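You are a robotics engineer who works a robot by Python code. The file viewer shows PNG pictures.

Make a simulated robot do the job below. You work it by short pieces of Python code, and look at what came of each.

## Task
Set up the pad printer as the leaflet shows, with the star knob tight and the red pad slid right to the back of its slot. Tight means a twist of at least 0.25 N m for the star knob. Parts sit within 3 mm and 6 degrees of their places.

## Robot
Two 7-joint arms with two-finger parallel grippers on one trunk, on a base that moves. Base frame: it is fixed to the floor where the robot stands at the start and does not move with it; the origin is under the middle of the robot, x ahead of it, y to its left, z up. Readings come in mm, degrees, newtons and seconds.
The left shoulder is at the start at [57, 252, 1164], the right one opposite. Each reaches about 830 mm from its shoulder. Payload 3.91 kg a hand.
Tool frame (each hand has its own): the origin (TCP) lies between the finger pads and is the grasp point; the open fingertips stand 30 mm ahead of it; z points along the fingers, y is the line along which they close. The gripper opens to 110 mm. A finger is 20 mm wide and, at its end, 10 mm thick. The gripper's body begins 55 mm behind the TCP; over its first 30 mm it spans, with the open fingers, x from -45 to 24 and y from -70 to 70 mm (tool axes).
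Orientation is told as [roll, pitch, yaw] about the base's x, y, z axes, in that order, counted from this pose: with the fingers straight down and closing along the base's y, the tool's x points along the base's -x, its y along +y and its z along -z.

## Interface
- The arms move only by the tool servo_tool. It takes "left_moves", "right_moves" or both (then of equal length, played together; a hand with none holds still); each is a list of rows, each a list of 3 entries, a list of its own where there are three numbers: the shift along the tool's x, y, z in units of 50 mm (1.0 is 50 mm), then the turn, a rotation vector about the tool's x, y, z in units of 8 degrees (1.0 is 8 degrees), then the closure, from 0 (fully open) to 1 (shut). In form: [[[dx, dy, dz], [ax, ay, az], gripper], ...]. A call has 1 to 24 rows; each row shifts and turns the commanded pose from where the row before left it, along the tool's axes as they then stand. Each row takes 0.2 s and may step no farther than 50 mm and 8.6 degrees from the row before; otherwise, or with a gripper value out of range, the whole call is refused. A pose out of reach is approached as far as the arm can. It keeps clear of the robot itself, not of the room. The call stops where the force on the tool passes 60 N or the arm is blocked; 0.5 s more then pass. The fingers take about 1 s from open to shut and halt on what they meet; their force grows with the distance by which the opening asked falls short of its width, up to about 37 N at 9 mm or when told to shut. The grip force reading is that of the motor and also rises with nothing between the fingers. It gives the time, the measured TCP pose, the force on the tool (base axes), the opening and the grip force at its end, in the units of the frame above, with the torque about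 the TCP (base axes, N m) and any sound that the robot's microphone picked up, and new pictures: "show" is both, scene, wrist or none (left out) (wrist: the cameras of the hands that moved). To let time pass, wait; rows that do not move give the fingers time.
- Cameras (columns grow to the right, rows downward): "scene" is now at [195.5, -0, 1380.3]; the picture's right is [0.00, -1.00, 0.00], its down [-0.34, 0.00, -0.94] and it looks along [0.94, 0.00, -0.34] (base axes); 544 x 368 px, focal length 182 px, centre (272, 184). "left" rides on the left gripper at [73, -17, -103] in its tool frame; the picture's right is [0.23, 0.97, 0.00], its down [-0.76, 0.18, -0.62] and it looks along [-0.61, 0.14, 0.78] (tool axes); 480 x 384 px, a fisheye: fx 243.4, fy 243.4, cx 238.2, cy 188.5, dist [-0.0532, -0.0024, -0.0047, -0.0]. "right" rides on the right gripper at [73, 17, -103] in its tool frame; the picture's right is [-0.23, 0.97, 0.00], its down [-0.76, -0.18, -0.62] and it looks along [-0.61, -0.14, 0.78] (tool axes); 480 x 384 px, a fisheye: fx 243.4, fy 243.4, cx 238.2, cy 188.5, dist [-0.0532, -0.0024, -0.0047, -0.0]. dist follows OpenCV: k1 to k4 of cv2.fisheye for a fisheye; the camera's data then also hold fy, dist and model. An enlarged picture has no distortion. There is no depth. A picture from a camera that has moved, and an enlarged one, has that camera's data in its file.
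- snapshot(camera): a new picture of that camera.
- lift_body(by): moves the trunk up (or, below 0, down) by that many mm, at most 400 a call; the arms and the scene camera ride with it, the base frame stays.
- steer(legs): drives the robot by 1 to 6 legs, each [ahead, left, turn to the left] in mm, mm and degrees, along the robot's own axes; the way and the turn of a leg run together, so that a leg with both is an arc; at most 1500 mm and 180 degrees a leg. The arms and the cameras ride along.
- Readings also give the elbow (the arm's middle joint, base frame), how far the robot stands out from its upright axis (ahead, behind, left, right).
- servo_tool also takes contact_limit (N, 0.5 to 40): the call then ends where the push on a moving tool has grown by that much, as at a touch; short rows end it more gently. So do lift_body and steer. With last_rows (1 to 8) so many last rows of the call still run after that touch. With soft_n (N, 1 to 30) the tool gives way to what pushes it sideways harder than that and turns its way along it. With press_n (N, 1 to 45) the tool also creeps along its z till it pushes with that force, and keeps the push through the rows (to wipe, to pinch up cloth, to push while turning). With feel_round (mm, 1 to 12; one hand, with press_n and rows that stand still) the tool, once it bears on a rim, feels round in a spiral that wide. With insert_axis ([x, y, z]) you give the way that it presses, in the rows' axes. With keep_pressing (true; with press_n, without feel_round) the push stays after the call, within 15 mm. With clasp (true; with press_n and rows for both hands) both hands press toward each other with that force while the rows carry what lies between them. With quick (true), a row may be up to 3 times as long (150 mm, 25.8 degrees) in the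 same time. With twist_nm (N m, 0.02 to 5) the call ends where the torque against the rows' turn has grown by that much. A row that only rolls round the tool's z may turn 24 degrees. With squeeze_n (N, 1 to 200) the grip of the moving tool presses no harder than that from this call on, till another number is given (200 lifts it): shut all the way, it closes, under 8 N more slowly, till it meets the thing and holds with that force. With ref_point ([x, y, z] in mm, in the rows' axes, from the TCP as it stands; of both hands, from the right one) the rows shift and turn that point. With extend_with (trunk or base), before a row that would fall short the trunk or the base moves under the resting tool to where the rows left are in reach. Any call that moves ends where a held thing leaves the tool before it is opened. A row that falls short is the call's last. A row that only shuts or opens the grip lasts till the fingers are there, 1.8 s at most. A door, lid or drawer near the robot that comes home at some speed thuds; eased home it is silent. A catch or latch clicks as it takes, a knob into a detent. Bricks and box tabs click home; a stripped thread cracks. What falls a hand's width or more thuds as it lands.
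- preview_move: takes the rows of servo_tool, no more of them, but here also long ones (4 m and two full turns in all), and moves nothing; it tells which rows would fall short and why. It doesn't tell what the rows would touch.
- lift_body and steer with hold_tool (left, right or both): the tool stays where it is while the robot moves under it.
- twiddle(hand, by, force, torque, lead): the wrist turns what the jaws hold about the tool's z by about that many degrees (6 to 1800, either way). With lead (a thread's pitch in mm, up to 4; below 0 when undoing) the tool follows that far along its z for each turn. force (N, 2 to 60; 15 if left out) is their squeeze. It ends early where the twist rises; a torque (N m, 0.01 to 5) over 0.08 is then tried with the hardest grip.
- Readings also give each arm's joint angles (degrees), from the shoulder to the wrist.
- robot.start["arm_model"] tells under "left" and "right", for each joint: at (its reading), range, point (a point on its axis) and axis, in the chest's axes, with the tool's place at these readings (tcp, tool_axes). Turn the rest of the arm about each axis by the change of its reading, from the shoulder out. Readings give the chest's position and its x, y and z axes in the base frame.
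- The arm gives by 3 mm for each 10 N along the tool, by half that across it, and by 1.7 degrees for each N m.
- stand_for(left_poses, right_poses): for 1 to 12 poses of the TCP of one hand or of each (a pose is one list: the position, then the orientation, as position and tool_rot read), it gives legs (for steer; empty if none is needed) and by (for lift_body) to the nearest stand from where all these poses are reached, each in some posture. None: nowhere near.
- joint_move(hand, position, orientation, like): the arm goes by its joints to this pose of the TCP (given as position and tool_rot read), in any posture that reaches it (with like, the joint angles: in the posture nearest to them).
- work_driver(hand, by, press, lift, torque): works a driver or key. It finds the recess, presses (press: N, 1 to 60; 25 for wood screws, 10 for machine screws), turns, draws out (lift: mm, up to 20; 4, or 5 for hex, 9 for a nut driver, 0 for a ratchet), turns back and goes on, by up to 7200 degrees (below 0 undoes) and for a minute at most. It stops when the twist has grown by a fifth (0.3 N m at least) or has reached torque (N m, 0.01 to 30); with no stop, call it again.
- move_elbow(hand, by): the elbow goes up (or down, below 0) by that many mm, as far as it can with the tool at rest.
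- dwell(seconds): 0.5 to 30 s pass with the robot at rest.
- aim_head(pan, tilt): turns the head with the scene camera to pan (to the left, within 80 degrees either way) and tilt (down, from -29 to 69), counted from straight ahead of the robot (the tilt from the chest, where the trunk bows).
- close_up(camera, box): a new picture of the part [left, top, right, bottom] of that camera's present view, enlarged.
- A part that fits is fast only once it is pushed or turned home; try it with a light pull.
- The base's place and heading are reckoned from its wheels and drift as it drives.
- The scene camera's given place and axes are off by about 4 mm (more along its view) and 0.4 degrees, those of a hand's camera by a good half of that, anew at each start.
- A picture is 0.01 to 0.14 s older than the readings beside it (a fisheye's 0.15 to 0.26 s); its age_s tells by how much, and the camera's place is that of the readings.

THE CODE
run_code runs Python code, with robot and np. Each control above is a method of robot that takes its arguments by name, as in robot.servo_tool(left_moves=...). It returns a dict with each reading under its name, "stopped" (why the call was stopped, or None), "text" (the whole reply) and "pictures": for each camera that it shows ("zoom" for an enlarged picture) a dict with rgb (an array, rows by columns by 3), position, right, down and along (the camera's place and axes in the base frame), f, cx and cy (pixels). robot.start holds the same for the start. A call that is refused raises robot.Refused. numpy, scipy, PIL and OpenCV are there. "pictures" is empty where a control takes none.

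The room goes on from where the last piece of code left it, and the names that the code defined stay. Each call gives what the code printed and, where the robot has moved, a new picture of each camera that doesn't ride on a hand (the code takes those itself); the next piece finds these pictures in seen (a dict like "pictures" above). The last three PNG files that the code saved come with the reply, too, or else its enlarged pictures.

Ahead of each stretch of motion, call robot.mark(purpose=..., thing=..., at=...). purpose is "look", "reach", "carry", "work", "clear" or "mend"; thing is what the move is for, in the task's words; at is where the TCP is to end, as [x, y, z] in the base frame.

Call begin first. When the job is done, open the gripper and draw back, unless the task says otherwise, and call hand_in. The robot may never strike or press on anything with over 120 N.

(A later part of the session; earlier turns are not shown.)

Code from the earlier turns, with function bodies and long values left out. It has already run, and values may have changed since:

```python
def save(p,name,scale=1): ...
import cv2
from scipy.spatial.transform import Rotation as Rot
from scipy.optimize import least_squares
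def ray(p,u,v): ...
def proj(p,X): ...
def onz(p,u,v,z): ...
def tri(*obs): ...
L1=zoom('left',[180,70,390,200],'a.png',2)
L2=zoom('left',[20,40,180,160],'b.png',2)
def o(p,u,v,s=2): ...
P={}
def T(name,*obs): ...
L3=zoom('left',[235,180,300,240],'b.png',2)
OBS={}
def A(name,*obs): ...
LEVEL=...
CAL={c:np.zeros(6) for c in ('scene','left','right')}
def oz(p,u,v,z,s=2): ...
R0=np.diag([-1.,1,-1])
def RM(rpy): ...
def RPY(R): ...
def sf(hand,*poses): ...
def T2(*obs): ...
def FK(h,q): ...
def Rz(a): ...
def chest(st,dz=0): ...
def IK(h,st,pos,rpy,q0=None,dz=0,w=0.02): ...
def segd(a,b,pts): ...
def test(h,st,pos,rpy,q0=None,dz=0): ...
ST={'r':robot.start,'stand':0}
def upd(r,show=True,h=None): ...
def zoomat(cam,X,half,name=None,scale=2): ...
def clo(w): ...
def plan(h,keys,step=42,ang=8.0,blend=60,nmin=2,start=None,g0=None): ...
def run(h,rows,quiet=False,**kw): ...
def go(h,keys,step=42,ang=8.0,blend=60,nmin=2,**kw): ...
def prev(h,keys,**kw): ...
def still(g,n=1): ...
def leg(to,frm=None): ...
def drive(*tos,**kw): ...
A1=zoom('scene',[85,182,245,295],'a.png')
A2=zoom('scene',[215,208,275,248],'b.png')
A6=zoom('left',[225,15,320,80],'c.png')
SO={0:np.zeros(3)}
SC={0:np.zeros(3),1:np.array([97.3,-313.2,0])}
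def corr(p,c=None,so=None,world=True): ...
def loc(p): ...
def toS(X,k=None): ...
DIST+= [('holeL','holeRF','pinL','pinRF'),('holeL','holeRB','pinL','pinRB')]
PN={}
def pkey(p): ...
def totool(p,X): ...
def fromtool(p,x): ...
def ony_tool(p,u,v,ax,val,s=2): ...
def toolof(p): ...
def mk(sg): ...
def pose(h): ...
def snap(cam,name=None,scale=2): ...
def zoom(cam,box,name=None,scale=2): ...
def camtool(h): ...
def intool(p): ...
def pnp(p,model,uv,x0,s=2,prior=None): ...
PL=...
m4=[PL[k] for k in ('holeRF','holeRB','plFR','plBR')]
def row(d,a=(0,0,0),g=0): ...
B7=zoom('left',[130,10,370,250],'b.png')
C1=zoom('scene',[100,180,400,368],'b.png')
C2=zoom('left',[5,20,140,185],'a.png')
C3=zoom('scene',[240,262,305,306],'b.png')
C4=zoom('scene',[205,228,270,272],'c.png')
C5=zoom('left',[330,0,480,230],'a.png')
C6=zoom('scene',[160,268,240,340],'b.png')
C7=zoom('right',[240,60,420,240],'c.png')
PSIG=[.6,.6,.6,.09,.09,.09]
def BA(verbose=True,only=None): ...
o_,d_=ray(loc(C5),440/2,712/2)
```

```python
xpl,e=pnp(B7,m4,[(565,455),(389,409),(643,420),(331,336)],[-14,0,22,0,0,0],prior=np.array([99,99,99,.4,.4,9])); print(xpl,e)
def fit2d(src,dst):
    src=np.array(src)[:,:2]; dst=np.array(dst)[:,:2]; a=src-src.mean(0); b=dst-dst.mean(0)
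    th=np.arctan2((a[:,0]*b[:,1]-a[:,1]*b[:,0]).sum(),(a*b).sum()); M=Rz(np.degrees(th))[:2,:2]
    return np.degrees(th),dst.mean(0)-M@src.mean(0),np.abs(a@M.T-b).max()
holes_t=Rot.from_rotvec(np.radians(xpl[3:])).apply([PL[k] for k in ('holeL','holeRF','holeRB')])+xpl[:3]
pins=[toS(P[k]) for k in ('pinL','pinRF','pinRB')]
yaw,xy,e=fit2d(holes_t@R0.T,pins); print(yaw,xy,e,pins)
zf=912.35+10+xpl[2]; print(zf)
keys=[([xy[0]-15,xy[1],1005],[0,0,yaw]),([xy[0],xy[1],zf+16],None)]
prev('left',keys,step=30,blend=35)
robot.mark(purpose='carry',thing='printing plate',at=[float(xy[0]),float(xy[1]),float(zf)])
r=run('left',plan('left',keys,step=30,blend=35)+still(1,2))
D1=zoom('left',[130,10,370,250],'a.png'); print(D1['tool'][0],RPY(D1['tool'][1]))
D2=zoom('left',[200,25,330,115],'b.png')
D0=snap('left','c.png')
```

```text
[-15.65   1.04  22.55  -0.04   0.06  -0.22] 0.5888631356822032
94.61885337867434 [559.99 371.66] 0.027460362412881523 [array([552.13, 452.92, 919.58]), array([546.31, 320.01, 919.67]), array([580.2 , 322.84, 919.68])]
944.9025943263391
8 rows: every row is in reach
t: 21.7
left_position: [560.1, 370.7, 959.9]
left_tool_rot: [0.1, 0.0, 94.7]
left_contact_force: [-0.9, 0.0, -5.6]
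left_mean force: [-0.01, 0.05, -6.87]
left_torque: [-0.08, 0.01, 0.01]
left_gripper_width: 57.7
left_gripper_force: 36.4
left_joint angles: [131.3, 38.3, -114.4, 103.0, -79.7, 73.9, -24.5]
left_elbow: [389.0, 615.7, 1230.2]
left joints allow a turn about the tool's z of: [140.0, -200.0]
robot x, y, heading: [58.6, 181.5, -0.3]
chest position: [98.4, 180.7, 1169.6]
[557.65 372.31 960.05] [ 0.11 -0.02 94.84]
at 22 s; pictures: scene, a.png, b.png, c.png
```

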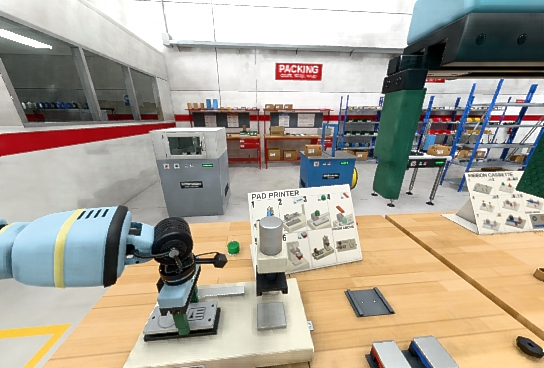

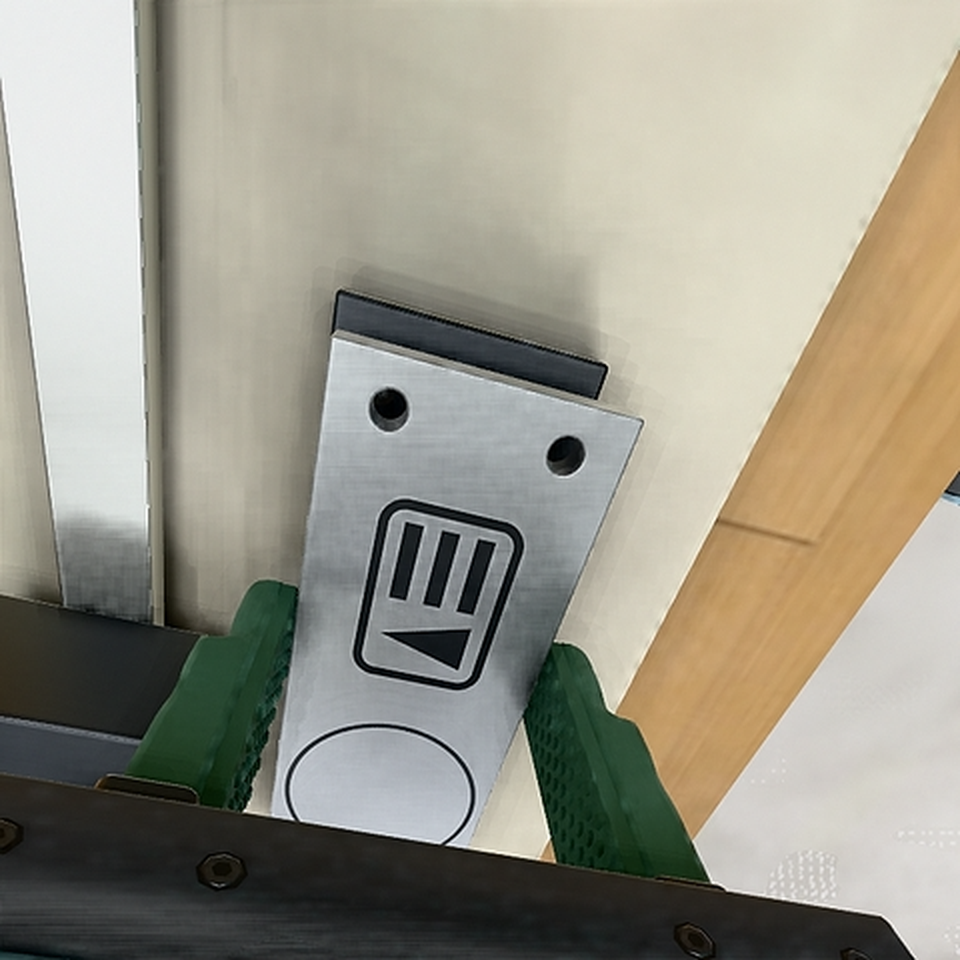

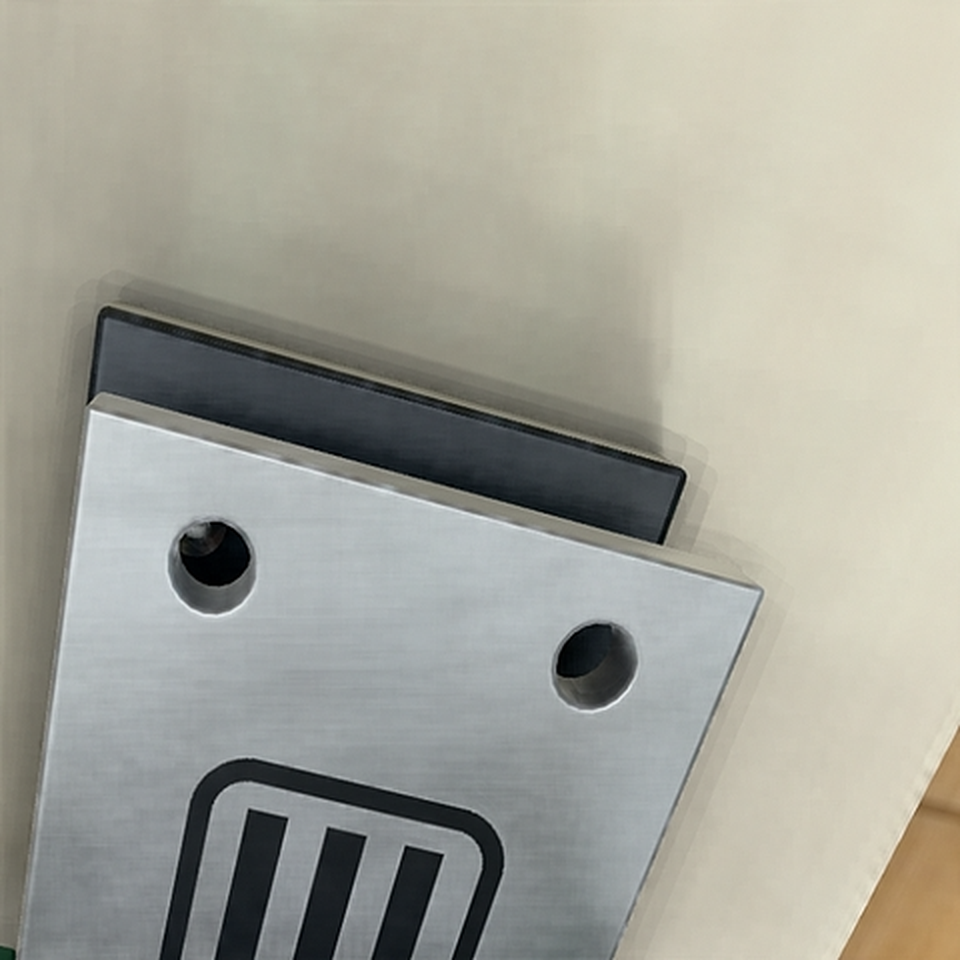

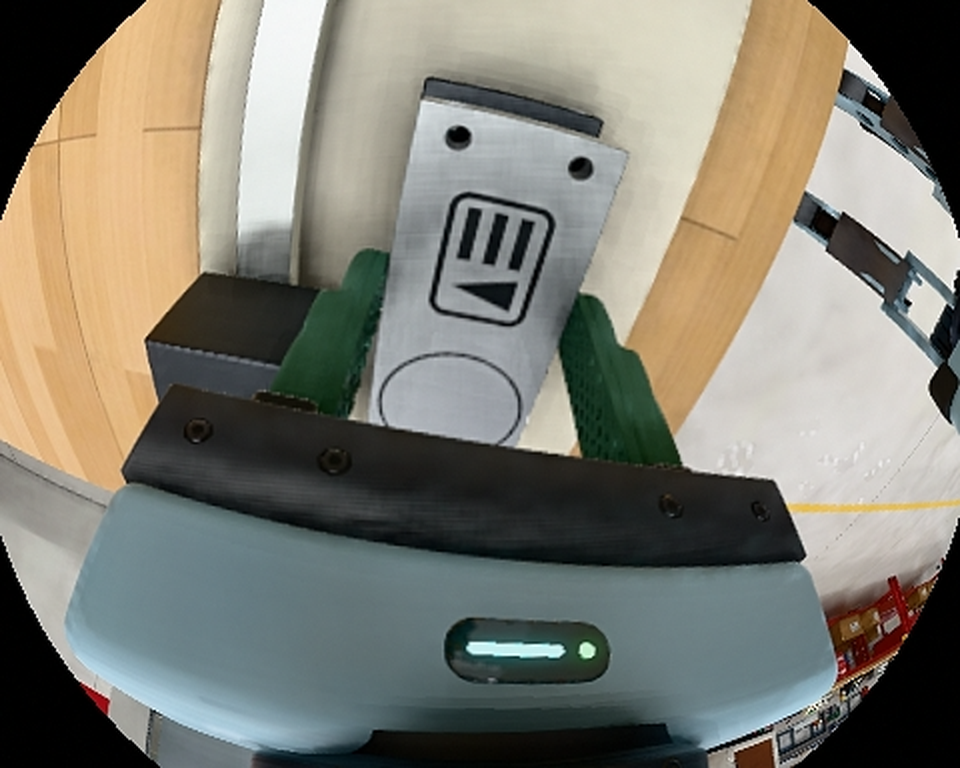

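```python
def tz(p,u,v,z,s=2): return onz(intool(p),u/s,v/s,z)
for z in (46,47.7,49):
    a=tz(D2,100,310,z); b=tz(D2,688,471,z); print(z,a,b,(a+b)/2,np.linalg.norm(a-b),np.degrees(np.arctan2(*(b-a)[:2])))
a=tz(D2,89,405,22.5); b=tz(D2,764,590,22.5); print('plate top',a,b,(a+b)/2,np.linalg.norm(a-b),np.degrees(np.arctan2(*(b-a)[:2])))
print('plate bottom',tz(D2,98,393,32.3))
print('holes',tz(D2,212,566,22.5),tz(D2,595,666,22.5),'dia',np.linalg.norm(tz(D2,168,560,22.5)-tz(D2,257,572,22.5)))
print('hole bottom',tz(D2,215,553,32.3))
print('pin',tz(D2,202,530,40.4))
print('rail edge',tz(D1,136,5,49),tz(D1,149,615,49))
print('base front edge',tz(D1,958,52,57),tz(D1,622,705,57))
for n in ('pinL','pinRF','pinRB','bedFR','bedBR','blkFR','blkBR'): print(n,totool(D1,toS(P[n])))
print('blkBR',tz(D0,146,340,-1.8))
D3=zoom('left',[400,120,480,260],'a.png')
D4=zoomat('scene',[560,385,925],45,'b.png')
```

```text
46 [ 63.95 -29.9   46.  ] [64.45 26.48 46.  ] [64.2  -1.71 46.  ] 56.380047782849346 0.5091676465574673
47.7 [ 63.84 -30.05  47.7 ] [64.35 26.96 47.7 ] [64.1  -1.54 47.7 ] 57.010071786045685 0.5091676465574729
49 [ 63.77 -30.16  49.  ] [64.28 27.33 49.  ] [64.02 -1.41 49.  ] 57.49185484731347 0.5091676465574654
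plate top [ 59.21 -27.79  22.5 ] [59.24 29.59 22.5 ] [59.22  0.9  22.5 ] 57.38571349560002 0.029245875544650444
plate bottom [ 59.15 -28.02  32.3 ]
holes [ 50.38 -16.11  22.5 ] [50.38 17.92 22.5 ] dia 7.462229031301137
hole bottom [ 49.72 -16.01  32.3 ]
pin [ 49.94 -17.53  40.4 ]
rail edge [ 93.3  -67.37  49.  ] [-16.31 -67.89  49.  ]
base front edge [121.58  69.6   57.  ] [-18.87  70.73  57.  ]
pinL [-80.78  -1.38  40.49]
pinRF [51.17 15.64 40.4 ]
pinRB [ 51.21 -18.37  40.33]
bedFR [64.8  26.98 47.68]
bedBR [ 64.53 -29.64  47.56]
blkFR [-16.76 -49.73  -1.95]
blkBR [ -17.01 -102.67   -2.  ]
blkBR [ -16.36 -102.44   -1.8 ]
at 22 s; pictures: a.png, b.png
```

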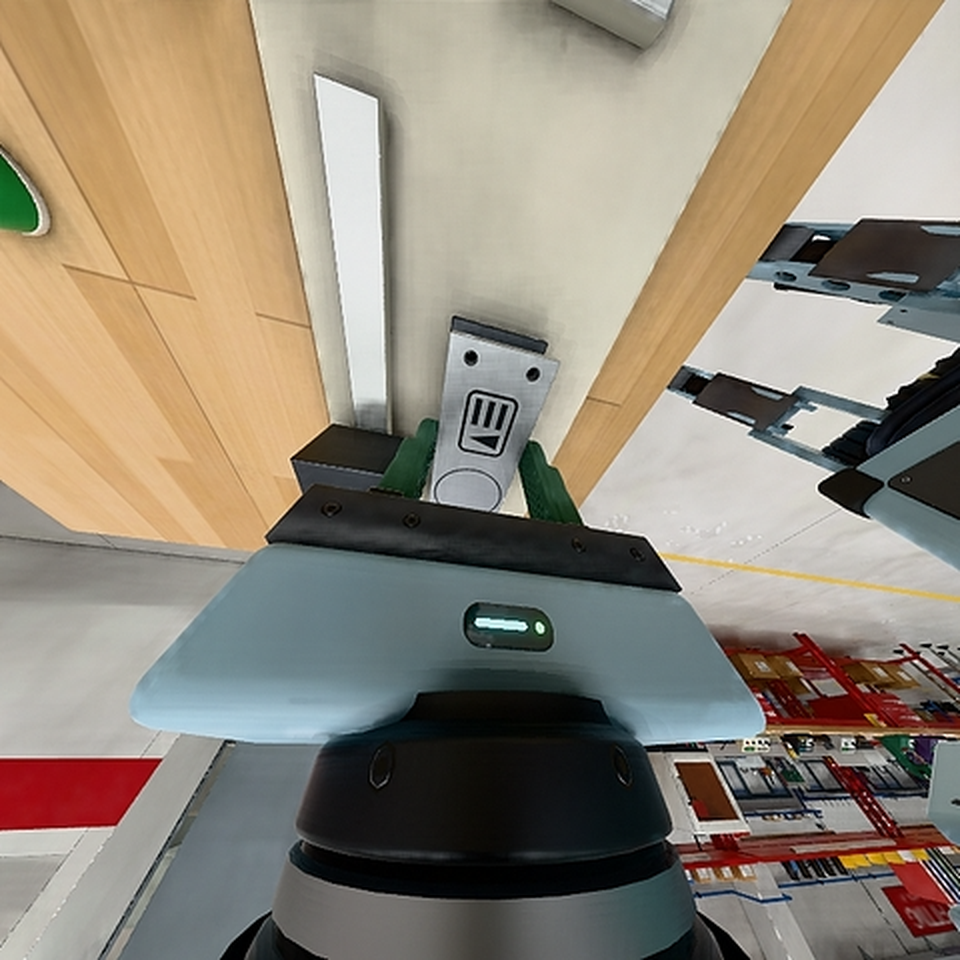

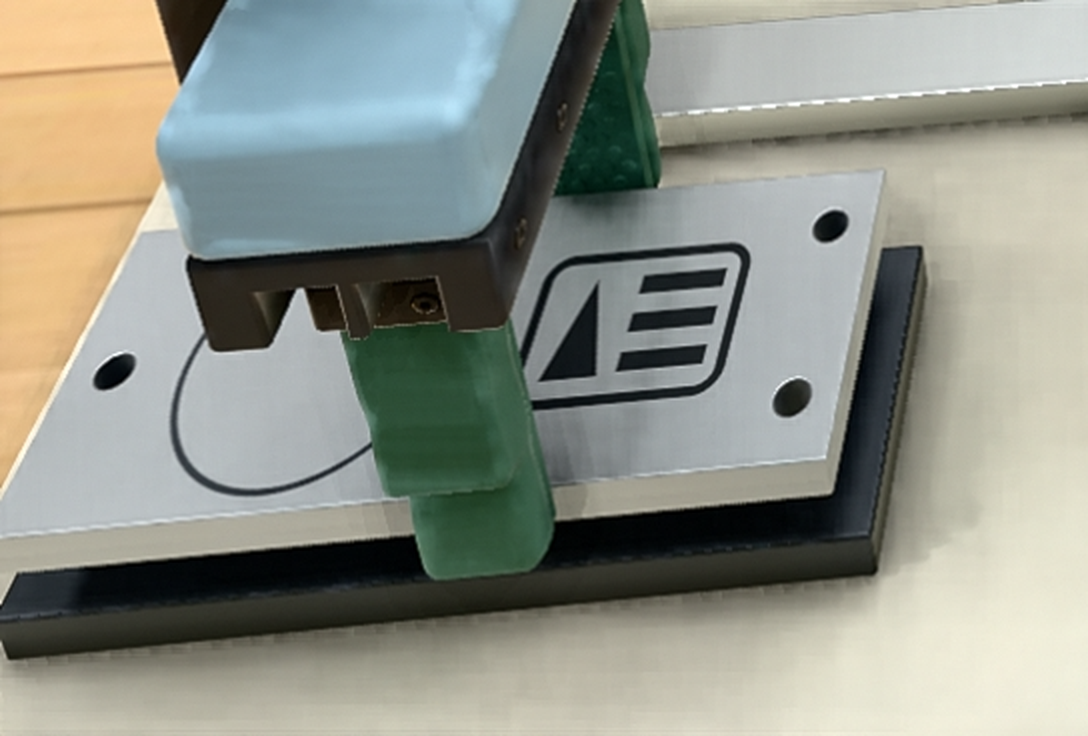

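```python
r=run('left',[row([0.2,-2.3,3],g=1),row([0,0,3],g=1),row([0,0,3],g=1),row([0,0,3],g=1),row([0,0,2.5],g=1),row([0,0,2],g=1),row([0,0,1.5],g=1),row([0,0,1],g=1)]+still(1,2),contact_limit=9)
D5=zoom('left',[200,25,330,115],'a.png'); print(D5['tool'][0],RPY(D5['tool'][1]))
D6=zoomat('scene',[560,385,925],45,'b.png')
```

```text
t: 23.3
left_position: [561.6, 371.3, 950.7]
left_tool_rot: [0.2, 0.1, 94.8]
left_contact_force: [-4.0, -0.5, -4.6]
left_torque: [-0.14, 0.09, 0.02]
left_gripper_width: 57.7
left_gripper_force: 36.4
left_joint angles: [130.0, 38.0, -114.5, 102.1, -80.3, 73.4, -24.9]
left_elbow: [391.3, 618.0, 1226.7]
left joints allow a turn about the tool's z of: [140.0, -200.0]
robot x, y, heading: [58.5, 181.5, -0.3]
chest position: [97.9, 180.7, 1169.6]
stopped in row 5 (left hand): the force on the tool changed by as much as was asked; the commanded pose now lies on the row's line, as far along as the tool got
[560.47 372.8  951.03] [ 0.3  -0.11 94.71]
at 23 s; pictures: scene, a.png, b.png
```

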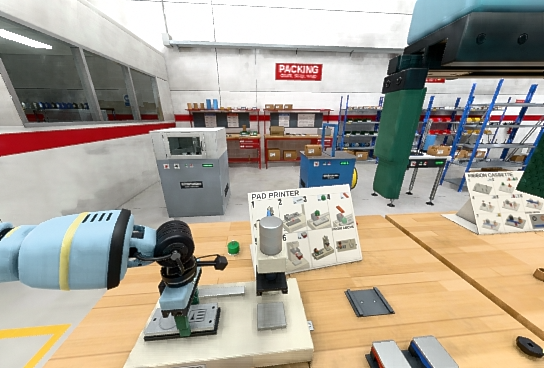

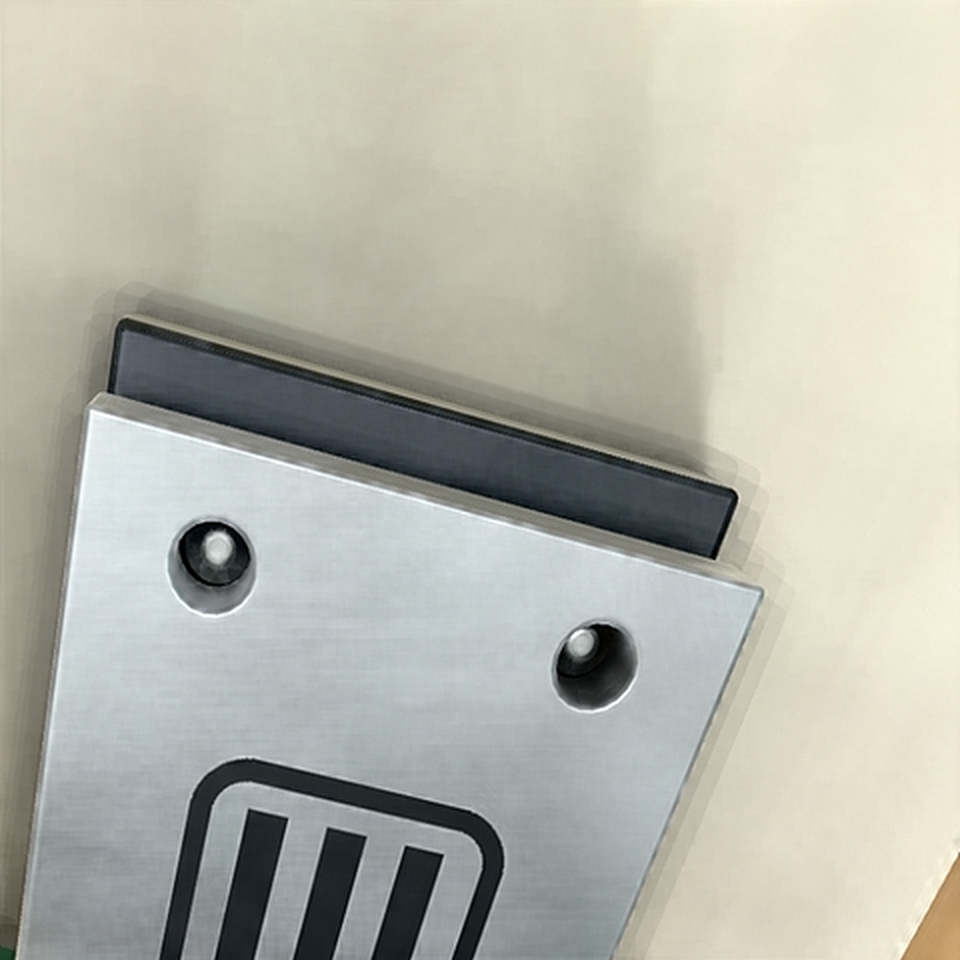

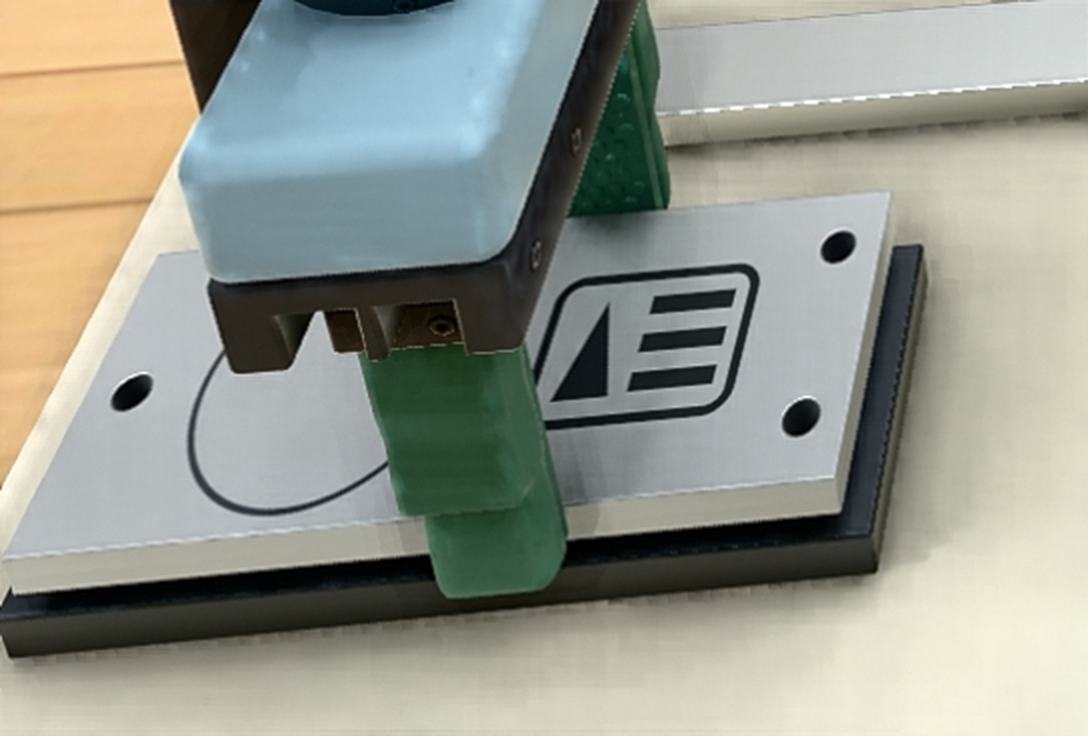

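```python
for z in (37.5,38.5):
    a=tz(D5,118,320,z); b=tz(D5,739,492,z); print(z,a,b,(a+b)/2,np.linalg.norm(a-b),np.degrees(np.arctan2(*(b-a)[:2])))
print('pins',tz(D5,217,548,31),tz(D5,582,643,31))
print('hole bottoms',tz(D5,215,553,32.3))
D7=zoom('left',[130,10,370,250],'a.png')
D8=zoom('left',[215,55,305,100],'b.png')
```

```text
37.5 [ 64.13 -27.58  37.5 ] [64.47 29.23 37.5 ] [64.3   0.83 37.5 ] 56.81146939274966 0.3415546430770919
38.5 [ 64.07 -27.65  38.5 ] [64.41 29.55 38.5 ] [64.24  0.95 38.5 ] 57.20700748985225 0.34155464307709377
pins [ 50.37 -15.92  31.  ] [50.45 18.33 31.  ]
hole bottoms [ 49.72 -16.01  32.3 ]
at 23 s; pictures: a.png, b.png
```

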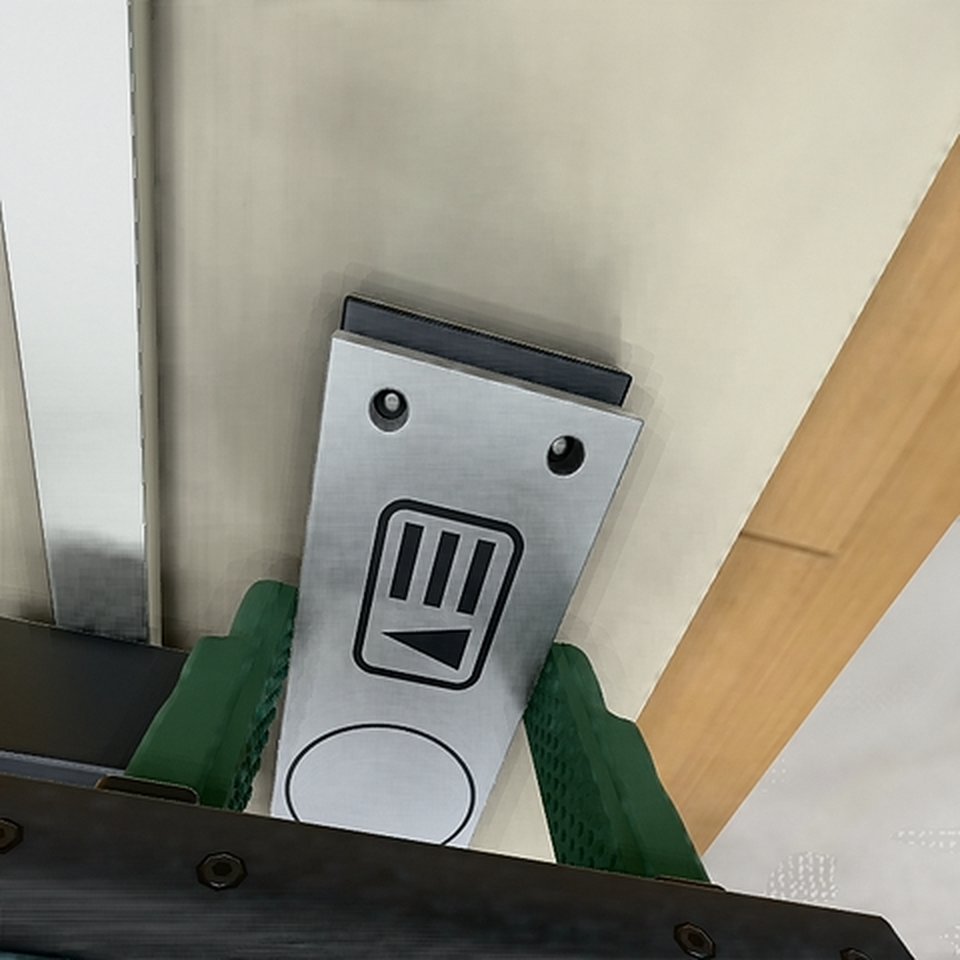

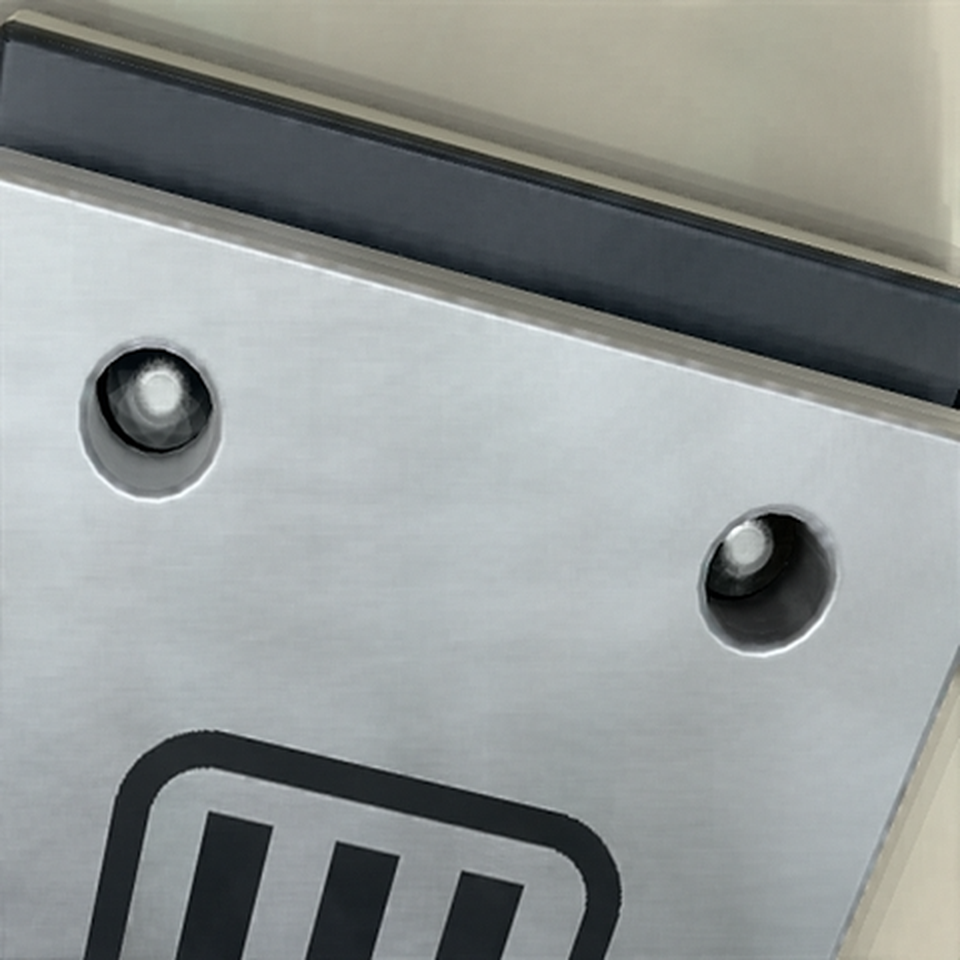

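```python
r=run('left',[row([0,0.6,1.5],g=1),row([0,0,2],g=1),row([0,0,2],g=1),row([0,0,1.5],g=1),row([0,0,1.5],g=1),row([0,0,1.5],g=1),row([0,0,1],g=1)]+still(1,2),contact_limit=14)
D5=zoom('left',[200,25,330,115],'a.png'); print(D5['tool'][0],RPY(D5['tool'][1]))
D6=zoomat('scene',[560,385,925],45,'b.png')
```

```text
t: 25.2
left_position: [562.0, 372.6, 945.4]
left_tool_rot: [0.0, -0.2, 94.8]
left_contact_force: [-5.9, 1.8, 3.2]
left_mean force: [-3.96, 0.89, 4.01]
left_torque: [-0.18, -0.2, 0.01]
left_gripper_width: 57.7
left_gripper_force: 37.4
left_joint angles: [129.4, 37.7, -114.7, 102.0, -81.2, 73.0, -24.5]
left_elbow: [393.1, 612.9, 1220.1]
left joints allow a turn about the tool's z of: [140.0, -200.0]
robot x, y, heading: [58.6, 181.5, -0.3]
chest position: [97.1, 180.7, 1169.5]
[559.85 371.11 945.53] [ 0.19 -0.21 94.7 ]
at 25 s; pictures: scene, a.png, b.png
```

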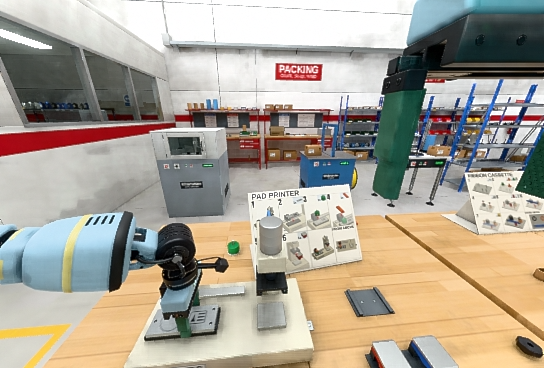

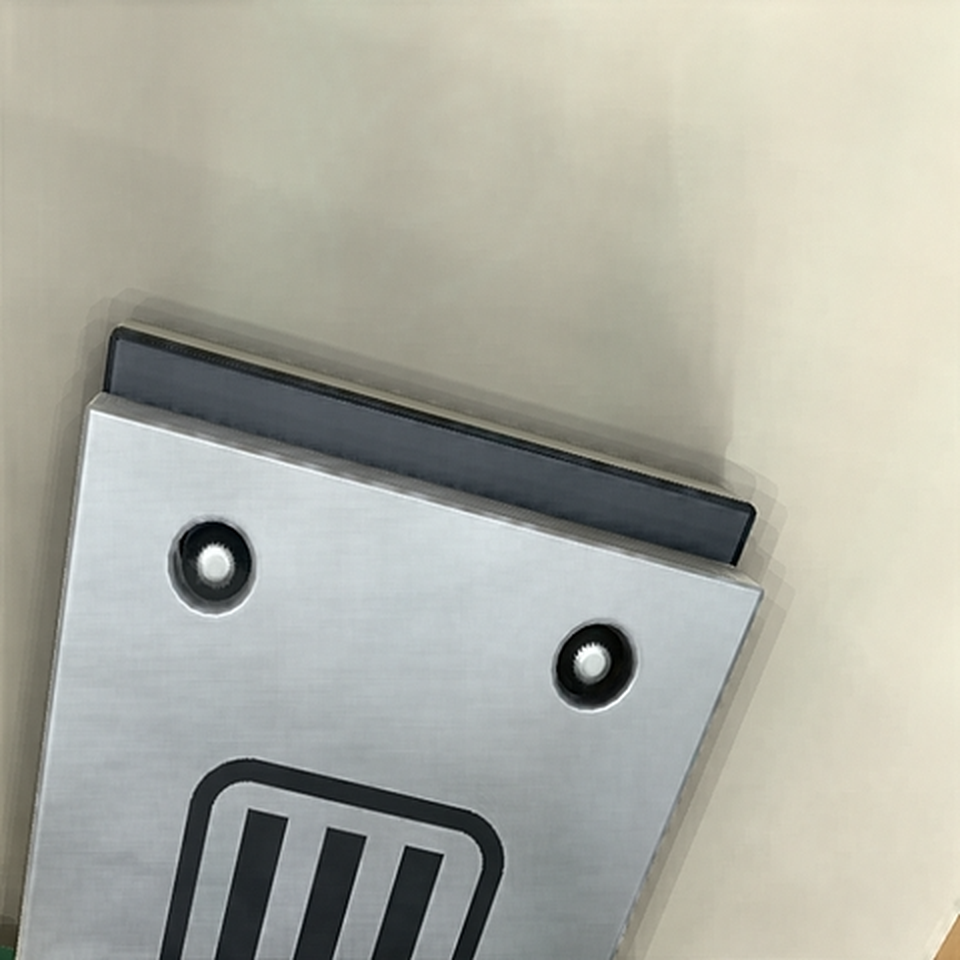

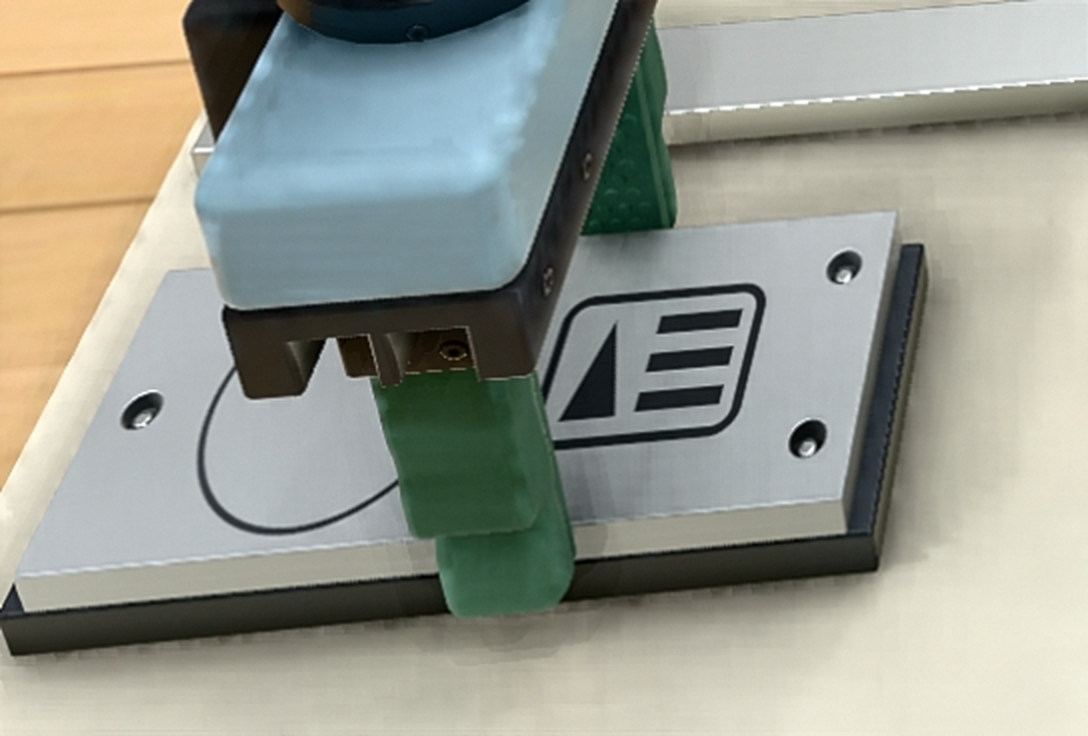

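```python
OBS.pop('cupTop'); P.pop('cupTop')
ZT=852
print('cup base front',oz(C4,470,465,ZT),'L',oz(C4,379,405,ZT+2),'R',oz(C4,586,385,ZT+2))
for h in (32,36,40): print(h,oz(C4,476,285,ZT+h),oz(L3,441,665,ZT+h),oz(C4,374,298,ZT+h),oz(C4,575,272,ZT+h))
for h in (55,60,65): print('stem',oz(C4,468,206,ZT+h))
print('leaf back foot',oz(C4,745,282,ZT+1),oz(C4,820,730,ZT+1),'front left',oz(C3,262,305,ZT+2),P['leafTL'])
print('leaf back right',oz(A2,225,537,ZT+1))
print('table edge',oz(L1,130,152,ZT),oz(L1,950,282,ZT),oz(L2,250,570,ZT),oz(A6,0,190,ZT),oz(A6,958,355,ZT))
b2=np.array([58.6,181.4,0])
print('chest corner',tri((loc(C5),503/2,782/2),(loc(D3),819/2,487/2))[0]-b2,tri((loc(C5),503/2,782/2),(loc(D3),819/2,487/2))[1])
print('chest screw',tri((loc(C5),586/2,753/2),(loc(D3),906/2,480/2))[0]-b2)
print('hip',tri((loc(C5),440/2,712/2),(loc(D3),751/2,434/2))[0]-b2)
```

```text
cup base front [852.76 342.29 852.  ] L [871.41 368.44 854.  ] R [878.6  318.24 854.  ]
32 [879.09 343.73 884.  ] [880.59 346.11 884.  ] [874.24 367.83 884.  ] [884.   320.08 884.  ]
36 [874.07 342.45 888.  ] [876.6  344.49 888.  ] [869.26 366.36 888.  ] [878.94 318.99 888.  ]
40 [869.06 341.18 892.  ] [872.61 342.87 892.  ] [864.28 364.89 892.  ] [873.89 317.91 892.  ]
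stem [879.66 344.15 907.  ]
stem [873.08 342.47 912.  ]
stem [866.5 340.8 917. ]
leaf back foot [919.13 283.1  853.  ] [770.79 249.83 853.  ] front left [732.61 240.69 854.  ] [ 865.81  264.34 1121.45]
leaf back right [1013.4  -125.16  853.  ]
table edge [418.73  95.38 852.  ] [372.61 559.58 852.  ] [ 471.53 -496.6   852.  ] [ 446.56 -220.57  852.  ] [425.78   2.36 852.  ]
chest corner [ -3.97 166.31 823.82] [0.7, 0.7]
chest screw [ 21.95 119.74 872.67]
hip [-29.73 147.41 681.47]
at 25 s; pictures: none, as the robot has not moved
```

```python
def lean(yaw,th): return RM([0,0,yaw])@Rot.from_euler('y',th,degrees=True).as_matrix()
LEAF=np.array([(1-t)*((1-s)*np.array([825,-168,854])+s*np.array([733,241,854]))+t*((1-s)*np.array([969,-135,1117])+s*np.array([866,264,1120])) for s in np.linspace(0,1,25) for t in np.linspace(0,1,25)])
q0=np.array(ST['r']['left_joint angles'])
for st in ((170,110,0),(160,60,0),(190,100,0)):
  for yaw in (125,135):
    R=lean(yaw,30)
    q=test('left',st,(np.array([875,343,876])-18*R[:,2]).round(),RPY(R).round(),q0)
    q=test('left',st,(np.array([556,422,946])-18*R[:,2]).round(),RPY(R).round(),q0)
R=lean(130,30)
keys=[([560,374,1010],None,clo(70)),([640,410,1065],lean(112,15),clo(76)),([745,445,1050],R,clo(76))]
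prev('left',keys,blend=40)
```

```text
left (170, 110, 0) [870. 350. 892.] [  0.  30. 125.] err 0.0 q [108.  31. -99.  52. -66.  53. -43.] elb [ 525.  507. 1125.] d 602 cyl 266 leaf 170
left (170, 110, 0) [551. 429. 962.] [  0.  30. 125.] err 0.0 q [ 130.   91. -114.  134.  -88.   55.  -14.] elb [ 254.  694. 1158.] d 308 cyl 302 leaf 419
left (170, 110, 0) [869. 349. 892.] [  0.  30. 135.] err 0.0 q [ 110.   33. -104.   59.  -71.   47.  -26.] elb [ 521.  517. 1135.] d 587 cyl 262 leaf 161
left (170, 110, 0) [550. 428. 962.] [  0.  30. 135.] err 0.0 q [ 130.   91. -114.  137.  -97.   55.    1.] elb [ 249.  695. 1157.] d 291 cyl 295 leaf 423
left (160, 60, 0) [870. 350. 892.] [  0.  30. 125.] err 0.0 q [106.  31. -96.  42. -63.  58. -53.] elb [ 515.  457. 1119.] d 619 cyl 233 leaf 170
left (160, 60, 0) [551. 429. 962.] [  0.  30. 125.] err 0.0 q [ 131.   94. -113.  126.  -82.   58.  -27.] elb [ 222.  645. 1153.] d 343 cyl 302 leaf 419
left (160, 60, 0) [869. 349. 892.] [  0.  30. 135.] err 0.0 q [ 108.   34. -101.   51.  -67.   51.  -37.] elb [ 507.  473. 1128.] d 604 cyl 239 leaf 161
left (160, 60, 0) [550. 428. 962.] [  0.  30. 135.] err 0.0 q [ 130.   96. -113.  130.  -89.   57.  -12.] elb [ 214.  645. 1150.] d 325 cyl 295 leaf 423
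left (190, 100, 0) [870. 350. 892.] [  0.  30. 125.] err 0.0 q [ 109.   36. -101.   60.  -67.   51.  -40.] elb [ 532.  523. 1131.] d 583 cyl 275 leaf 170
left (190, 100, 0) [551. 429. 962.] [  0.  30. 125.] err 0.0 q [ 130.   95. -113.  136.  -88.   57.  -17.] elb [ 246.  685. 1151.] d 296 cyl 302 leaf 419
left (190, 100, 0) [869. 349. 892.] [  0.  30. 135.] err 0.0 q [ 111.   37. -106.   66.  -73.   45.  -23.] elb [ 528.  531. 1142.] d 569 cyl 268 leaf 161
left (190, 100, 0) [550. 428. 962.] [  0.  30. 135.] err 0.0 q [ 130.   96. -113.  140.  -96.   56.   -2.] elb [ 241.  685. 1149.] d 279 cyl 295 leaf 423
9 rows: every row is in reach
at 25 s; pictures: scene
```

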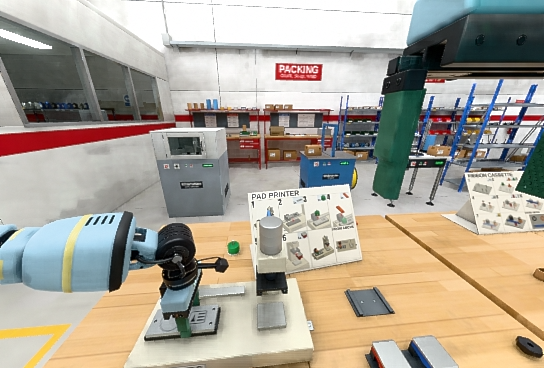

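```python
robot.mark(purpose='clear',thing='printing plate',at=[560,372,1030])
t,Rn=pose('left')
r=run('left',[row([0,0.5,-1],g=clo(68)),row([0,0,0],g=clo(68))],quiet=True); print(r['stopped'],r['left_gripper_width'],r['left_contact_force'])
robot.mark(purpose='reach',thing='green ink cup',at=[870,342,892])
keys=[([t[0],t[1],1040],None,clo(70)),([735,455,1045],lean(130,30),clo(76))]
r=run('left',plan('left',keys,blend=45))
E0=zoomat('scene',[570,395,925],45,'a.png')
if not r['stopped']:
    r=drive((178,105,0))
    SC[3]=np.array([*r['robot x, y, heading'][:2],0.])
    E1=snap('left','b.png')
```

```text
None 67.8 [-0.3, 0.2, -0.1]
t: 28.6
left_position: [736.1, 452.5, 1046.9]
left_tool_rot: [0.2, 29.9, 130.1]
left_contact_force: [0.8, 0.2, -0.2]
left_torque: [0.0, 0.0, -0.03]
left_gripper_width: 75.7
left_gripper_force: 0.0
left_joint angles: [126.2, 41.2, -102.4, 67.0, -66.3, 62.4, -28.3]
left_elbow: [382.2, 629.9, 1206.9]
left joints allow a turn about the tool's z of: [140.0, -220.0]
robot x, y, heading: [58.6, 181.5, -0.3]
chest position: [98.2, 180.5, 1169.6]
t: 29.8
left_position: [855.4, 376.4, 1045.4]
left_tool_rot: [0.1, 29.7, 130.2]
left_contact_force: [1.0, 0.2, -1.2]
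left_torque: [0.03, 0.03, -0.02]
left_gripper_width: 75.7
left_gripper_force: 0.1
left_joint angles: [126.3, 41.2, -102.5, 67.1, -66.4, 62.4, -28.3]
left_elbow: [501.4, 555.3, 1210.0]
right_position: [513.5, -49.5, 1347.4]
right_tool_rot: [0.1, 0.2, 0.0]
right_contact_force: [1.3, -0.8, -0.2]
right_torque: [0.05, 0.09, 0.01]
right_gripper_width: 110.1
right_gripper_force: 0.1
right_joint angles: [163.3, 32.9, -83.1, 94.7, -41.8, 115.5, -103.8]
right_elbow: [425.1, -303.3, 1389.8]
trunk travel left (down, up): [-423.0, 92.0]
robot x, y, heading: [175.2, 105.0, -0.2]
stands out: [731.0, 280.0, 517.0, 480.0]
chest position: [218.9, 104.7, 1169.1]
chest axes: [[0.9094, -0.0011, -0.416], [0.0022, 1.0, 0.0021], [0.416, -0.0028, 0.9094]]
head pan, tilt: [0.0, 20.2]
at 30 s; pictures: scene, a.png, b.png
```

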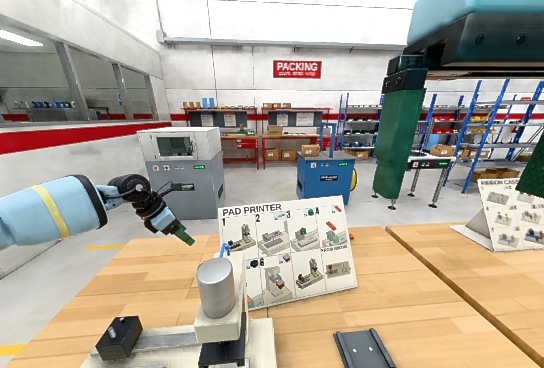

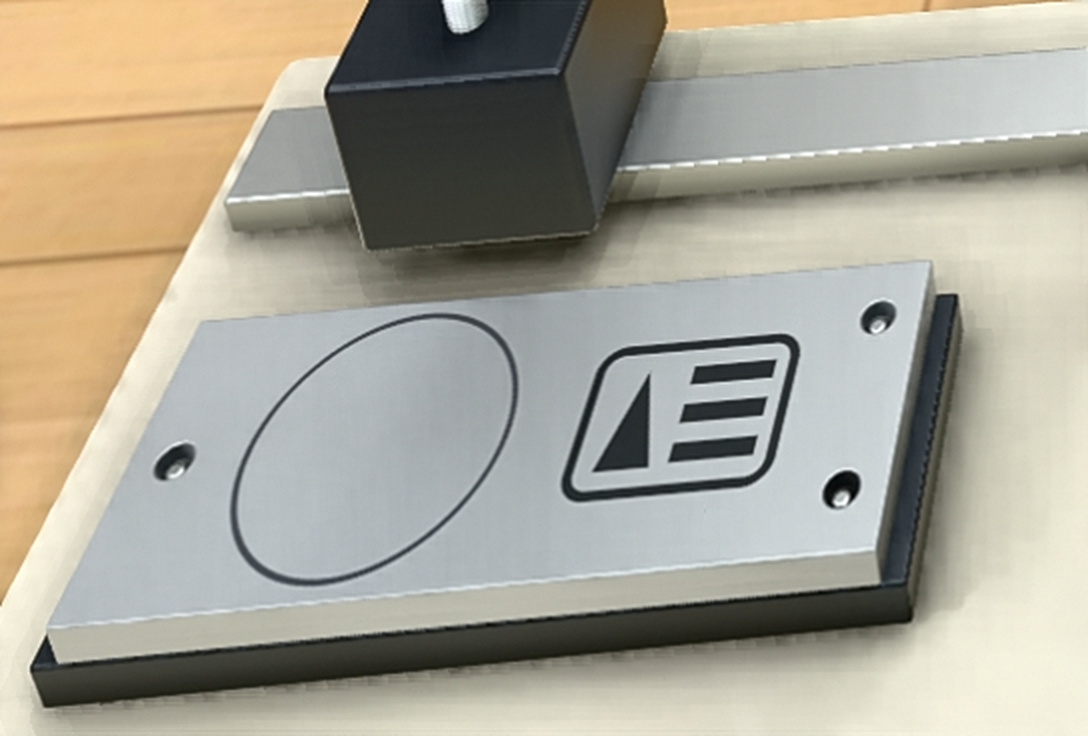

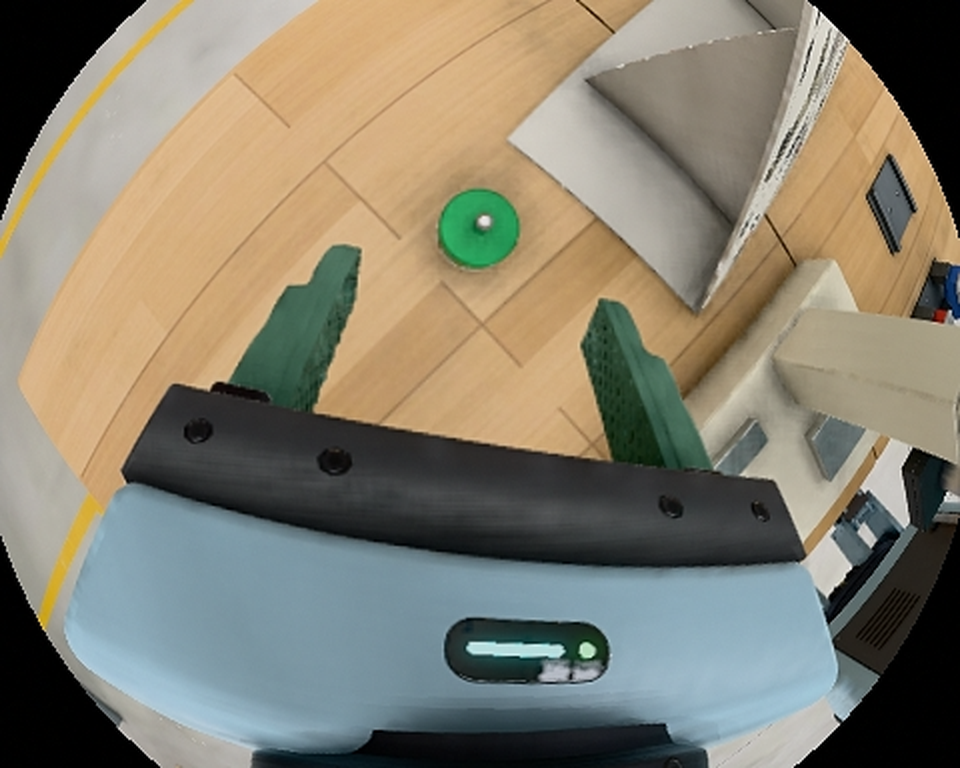

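```python
E2=zoom('left',[200,70,290,160],'a.png')
def green(p):
    a=p['rgb'].astype(int); m=((a[...,1]-a[...,0]>45)&(a[...,1]>70)&(a[...,1]-a[...,2]>15)).astype(np.uint8); return m
def circ(X):
    X=np.array(X)[:,:2]; A_=np.c_[2*X,np.ones(len(X))]; s=np.linalg.lstsq(A_,(X**2).sum(1),rcond=None)[0]; r=np.sqrt(s[2]+s[0]**2+s[1]**2)
    return s[:2],r,np.abs(np.linalg.norm(X-s[:2],axis=1)-r).max()
cs,_=cv2.findContours(green(E2),cv2.RETR_EXTERNAL,cv2.CHAIN_APPROX_NONE); c=max(cs,key=len)[:,0,:]
for z in (870,888): print(circ([onz(loc(E2),u+.5,v+.5,z) for u,v in c]))
print(E2['tool'][0],E2['position'])
print('leaflet foot corner',onz(loc(E1),508/2,139/2,853),onz(loc(E1),697/2,313/2,853))
```

```text
(array([887.3 , 321.31]), np.float64(25.54893968438891), np.float64(0.27937729905189457))
(array([886.63, 324.7 ]), np.float64(24.04113939451437), np.float64(0.26288952394113707))
[ 855.79  376.32 1046.61] [ 877.1  377.8 1172.2]
leaflet foot corner [927.27 262.25 853.  ] [741.16 220.32 853.  ]
at 30 s; pictures: a.png
```

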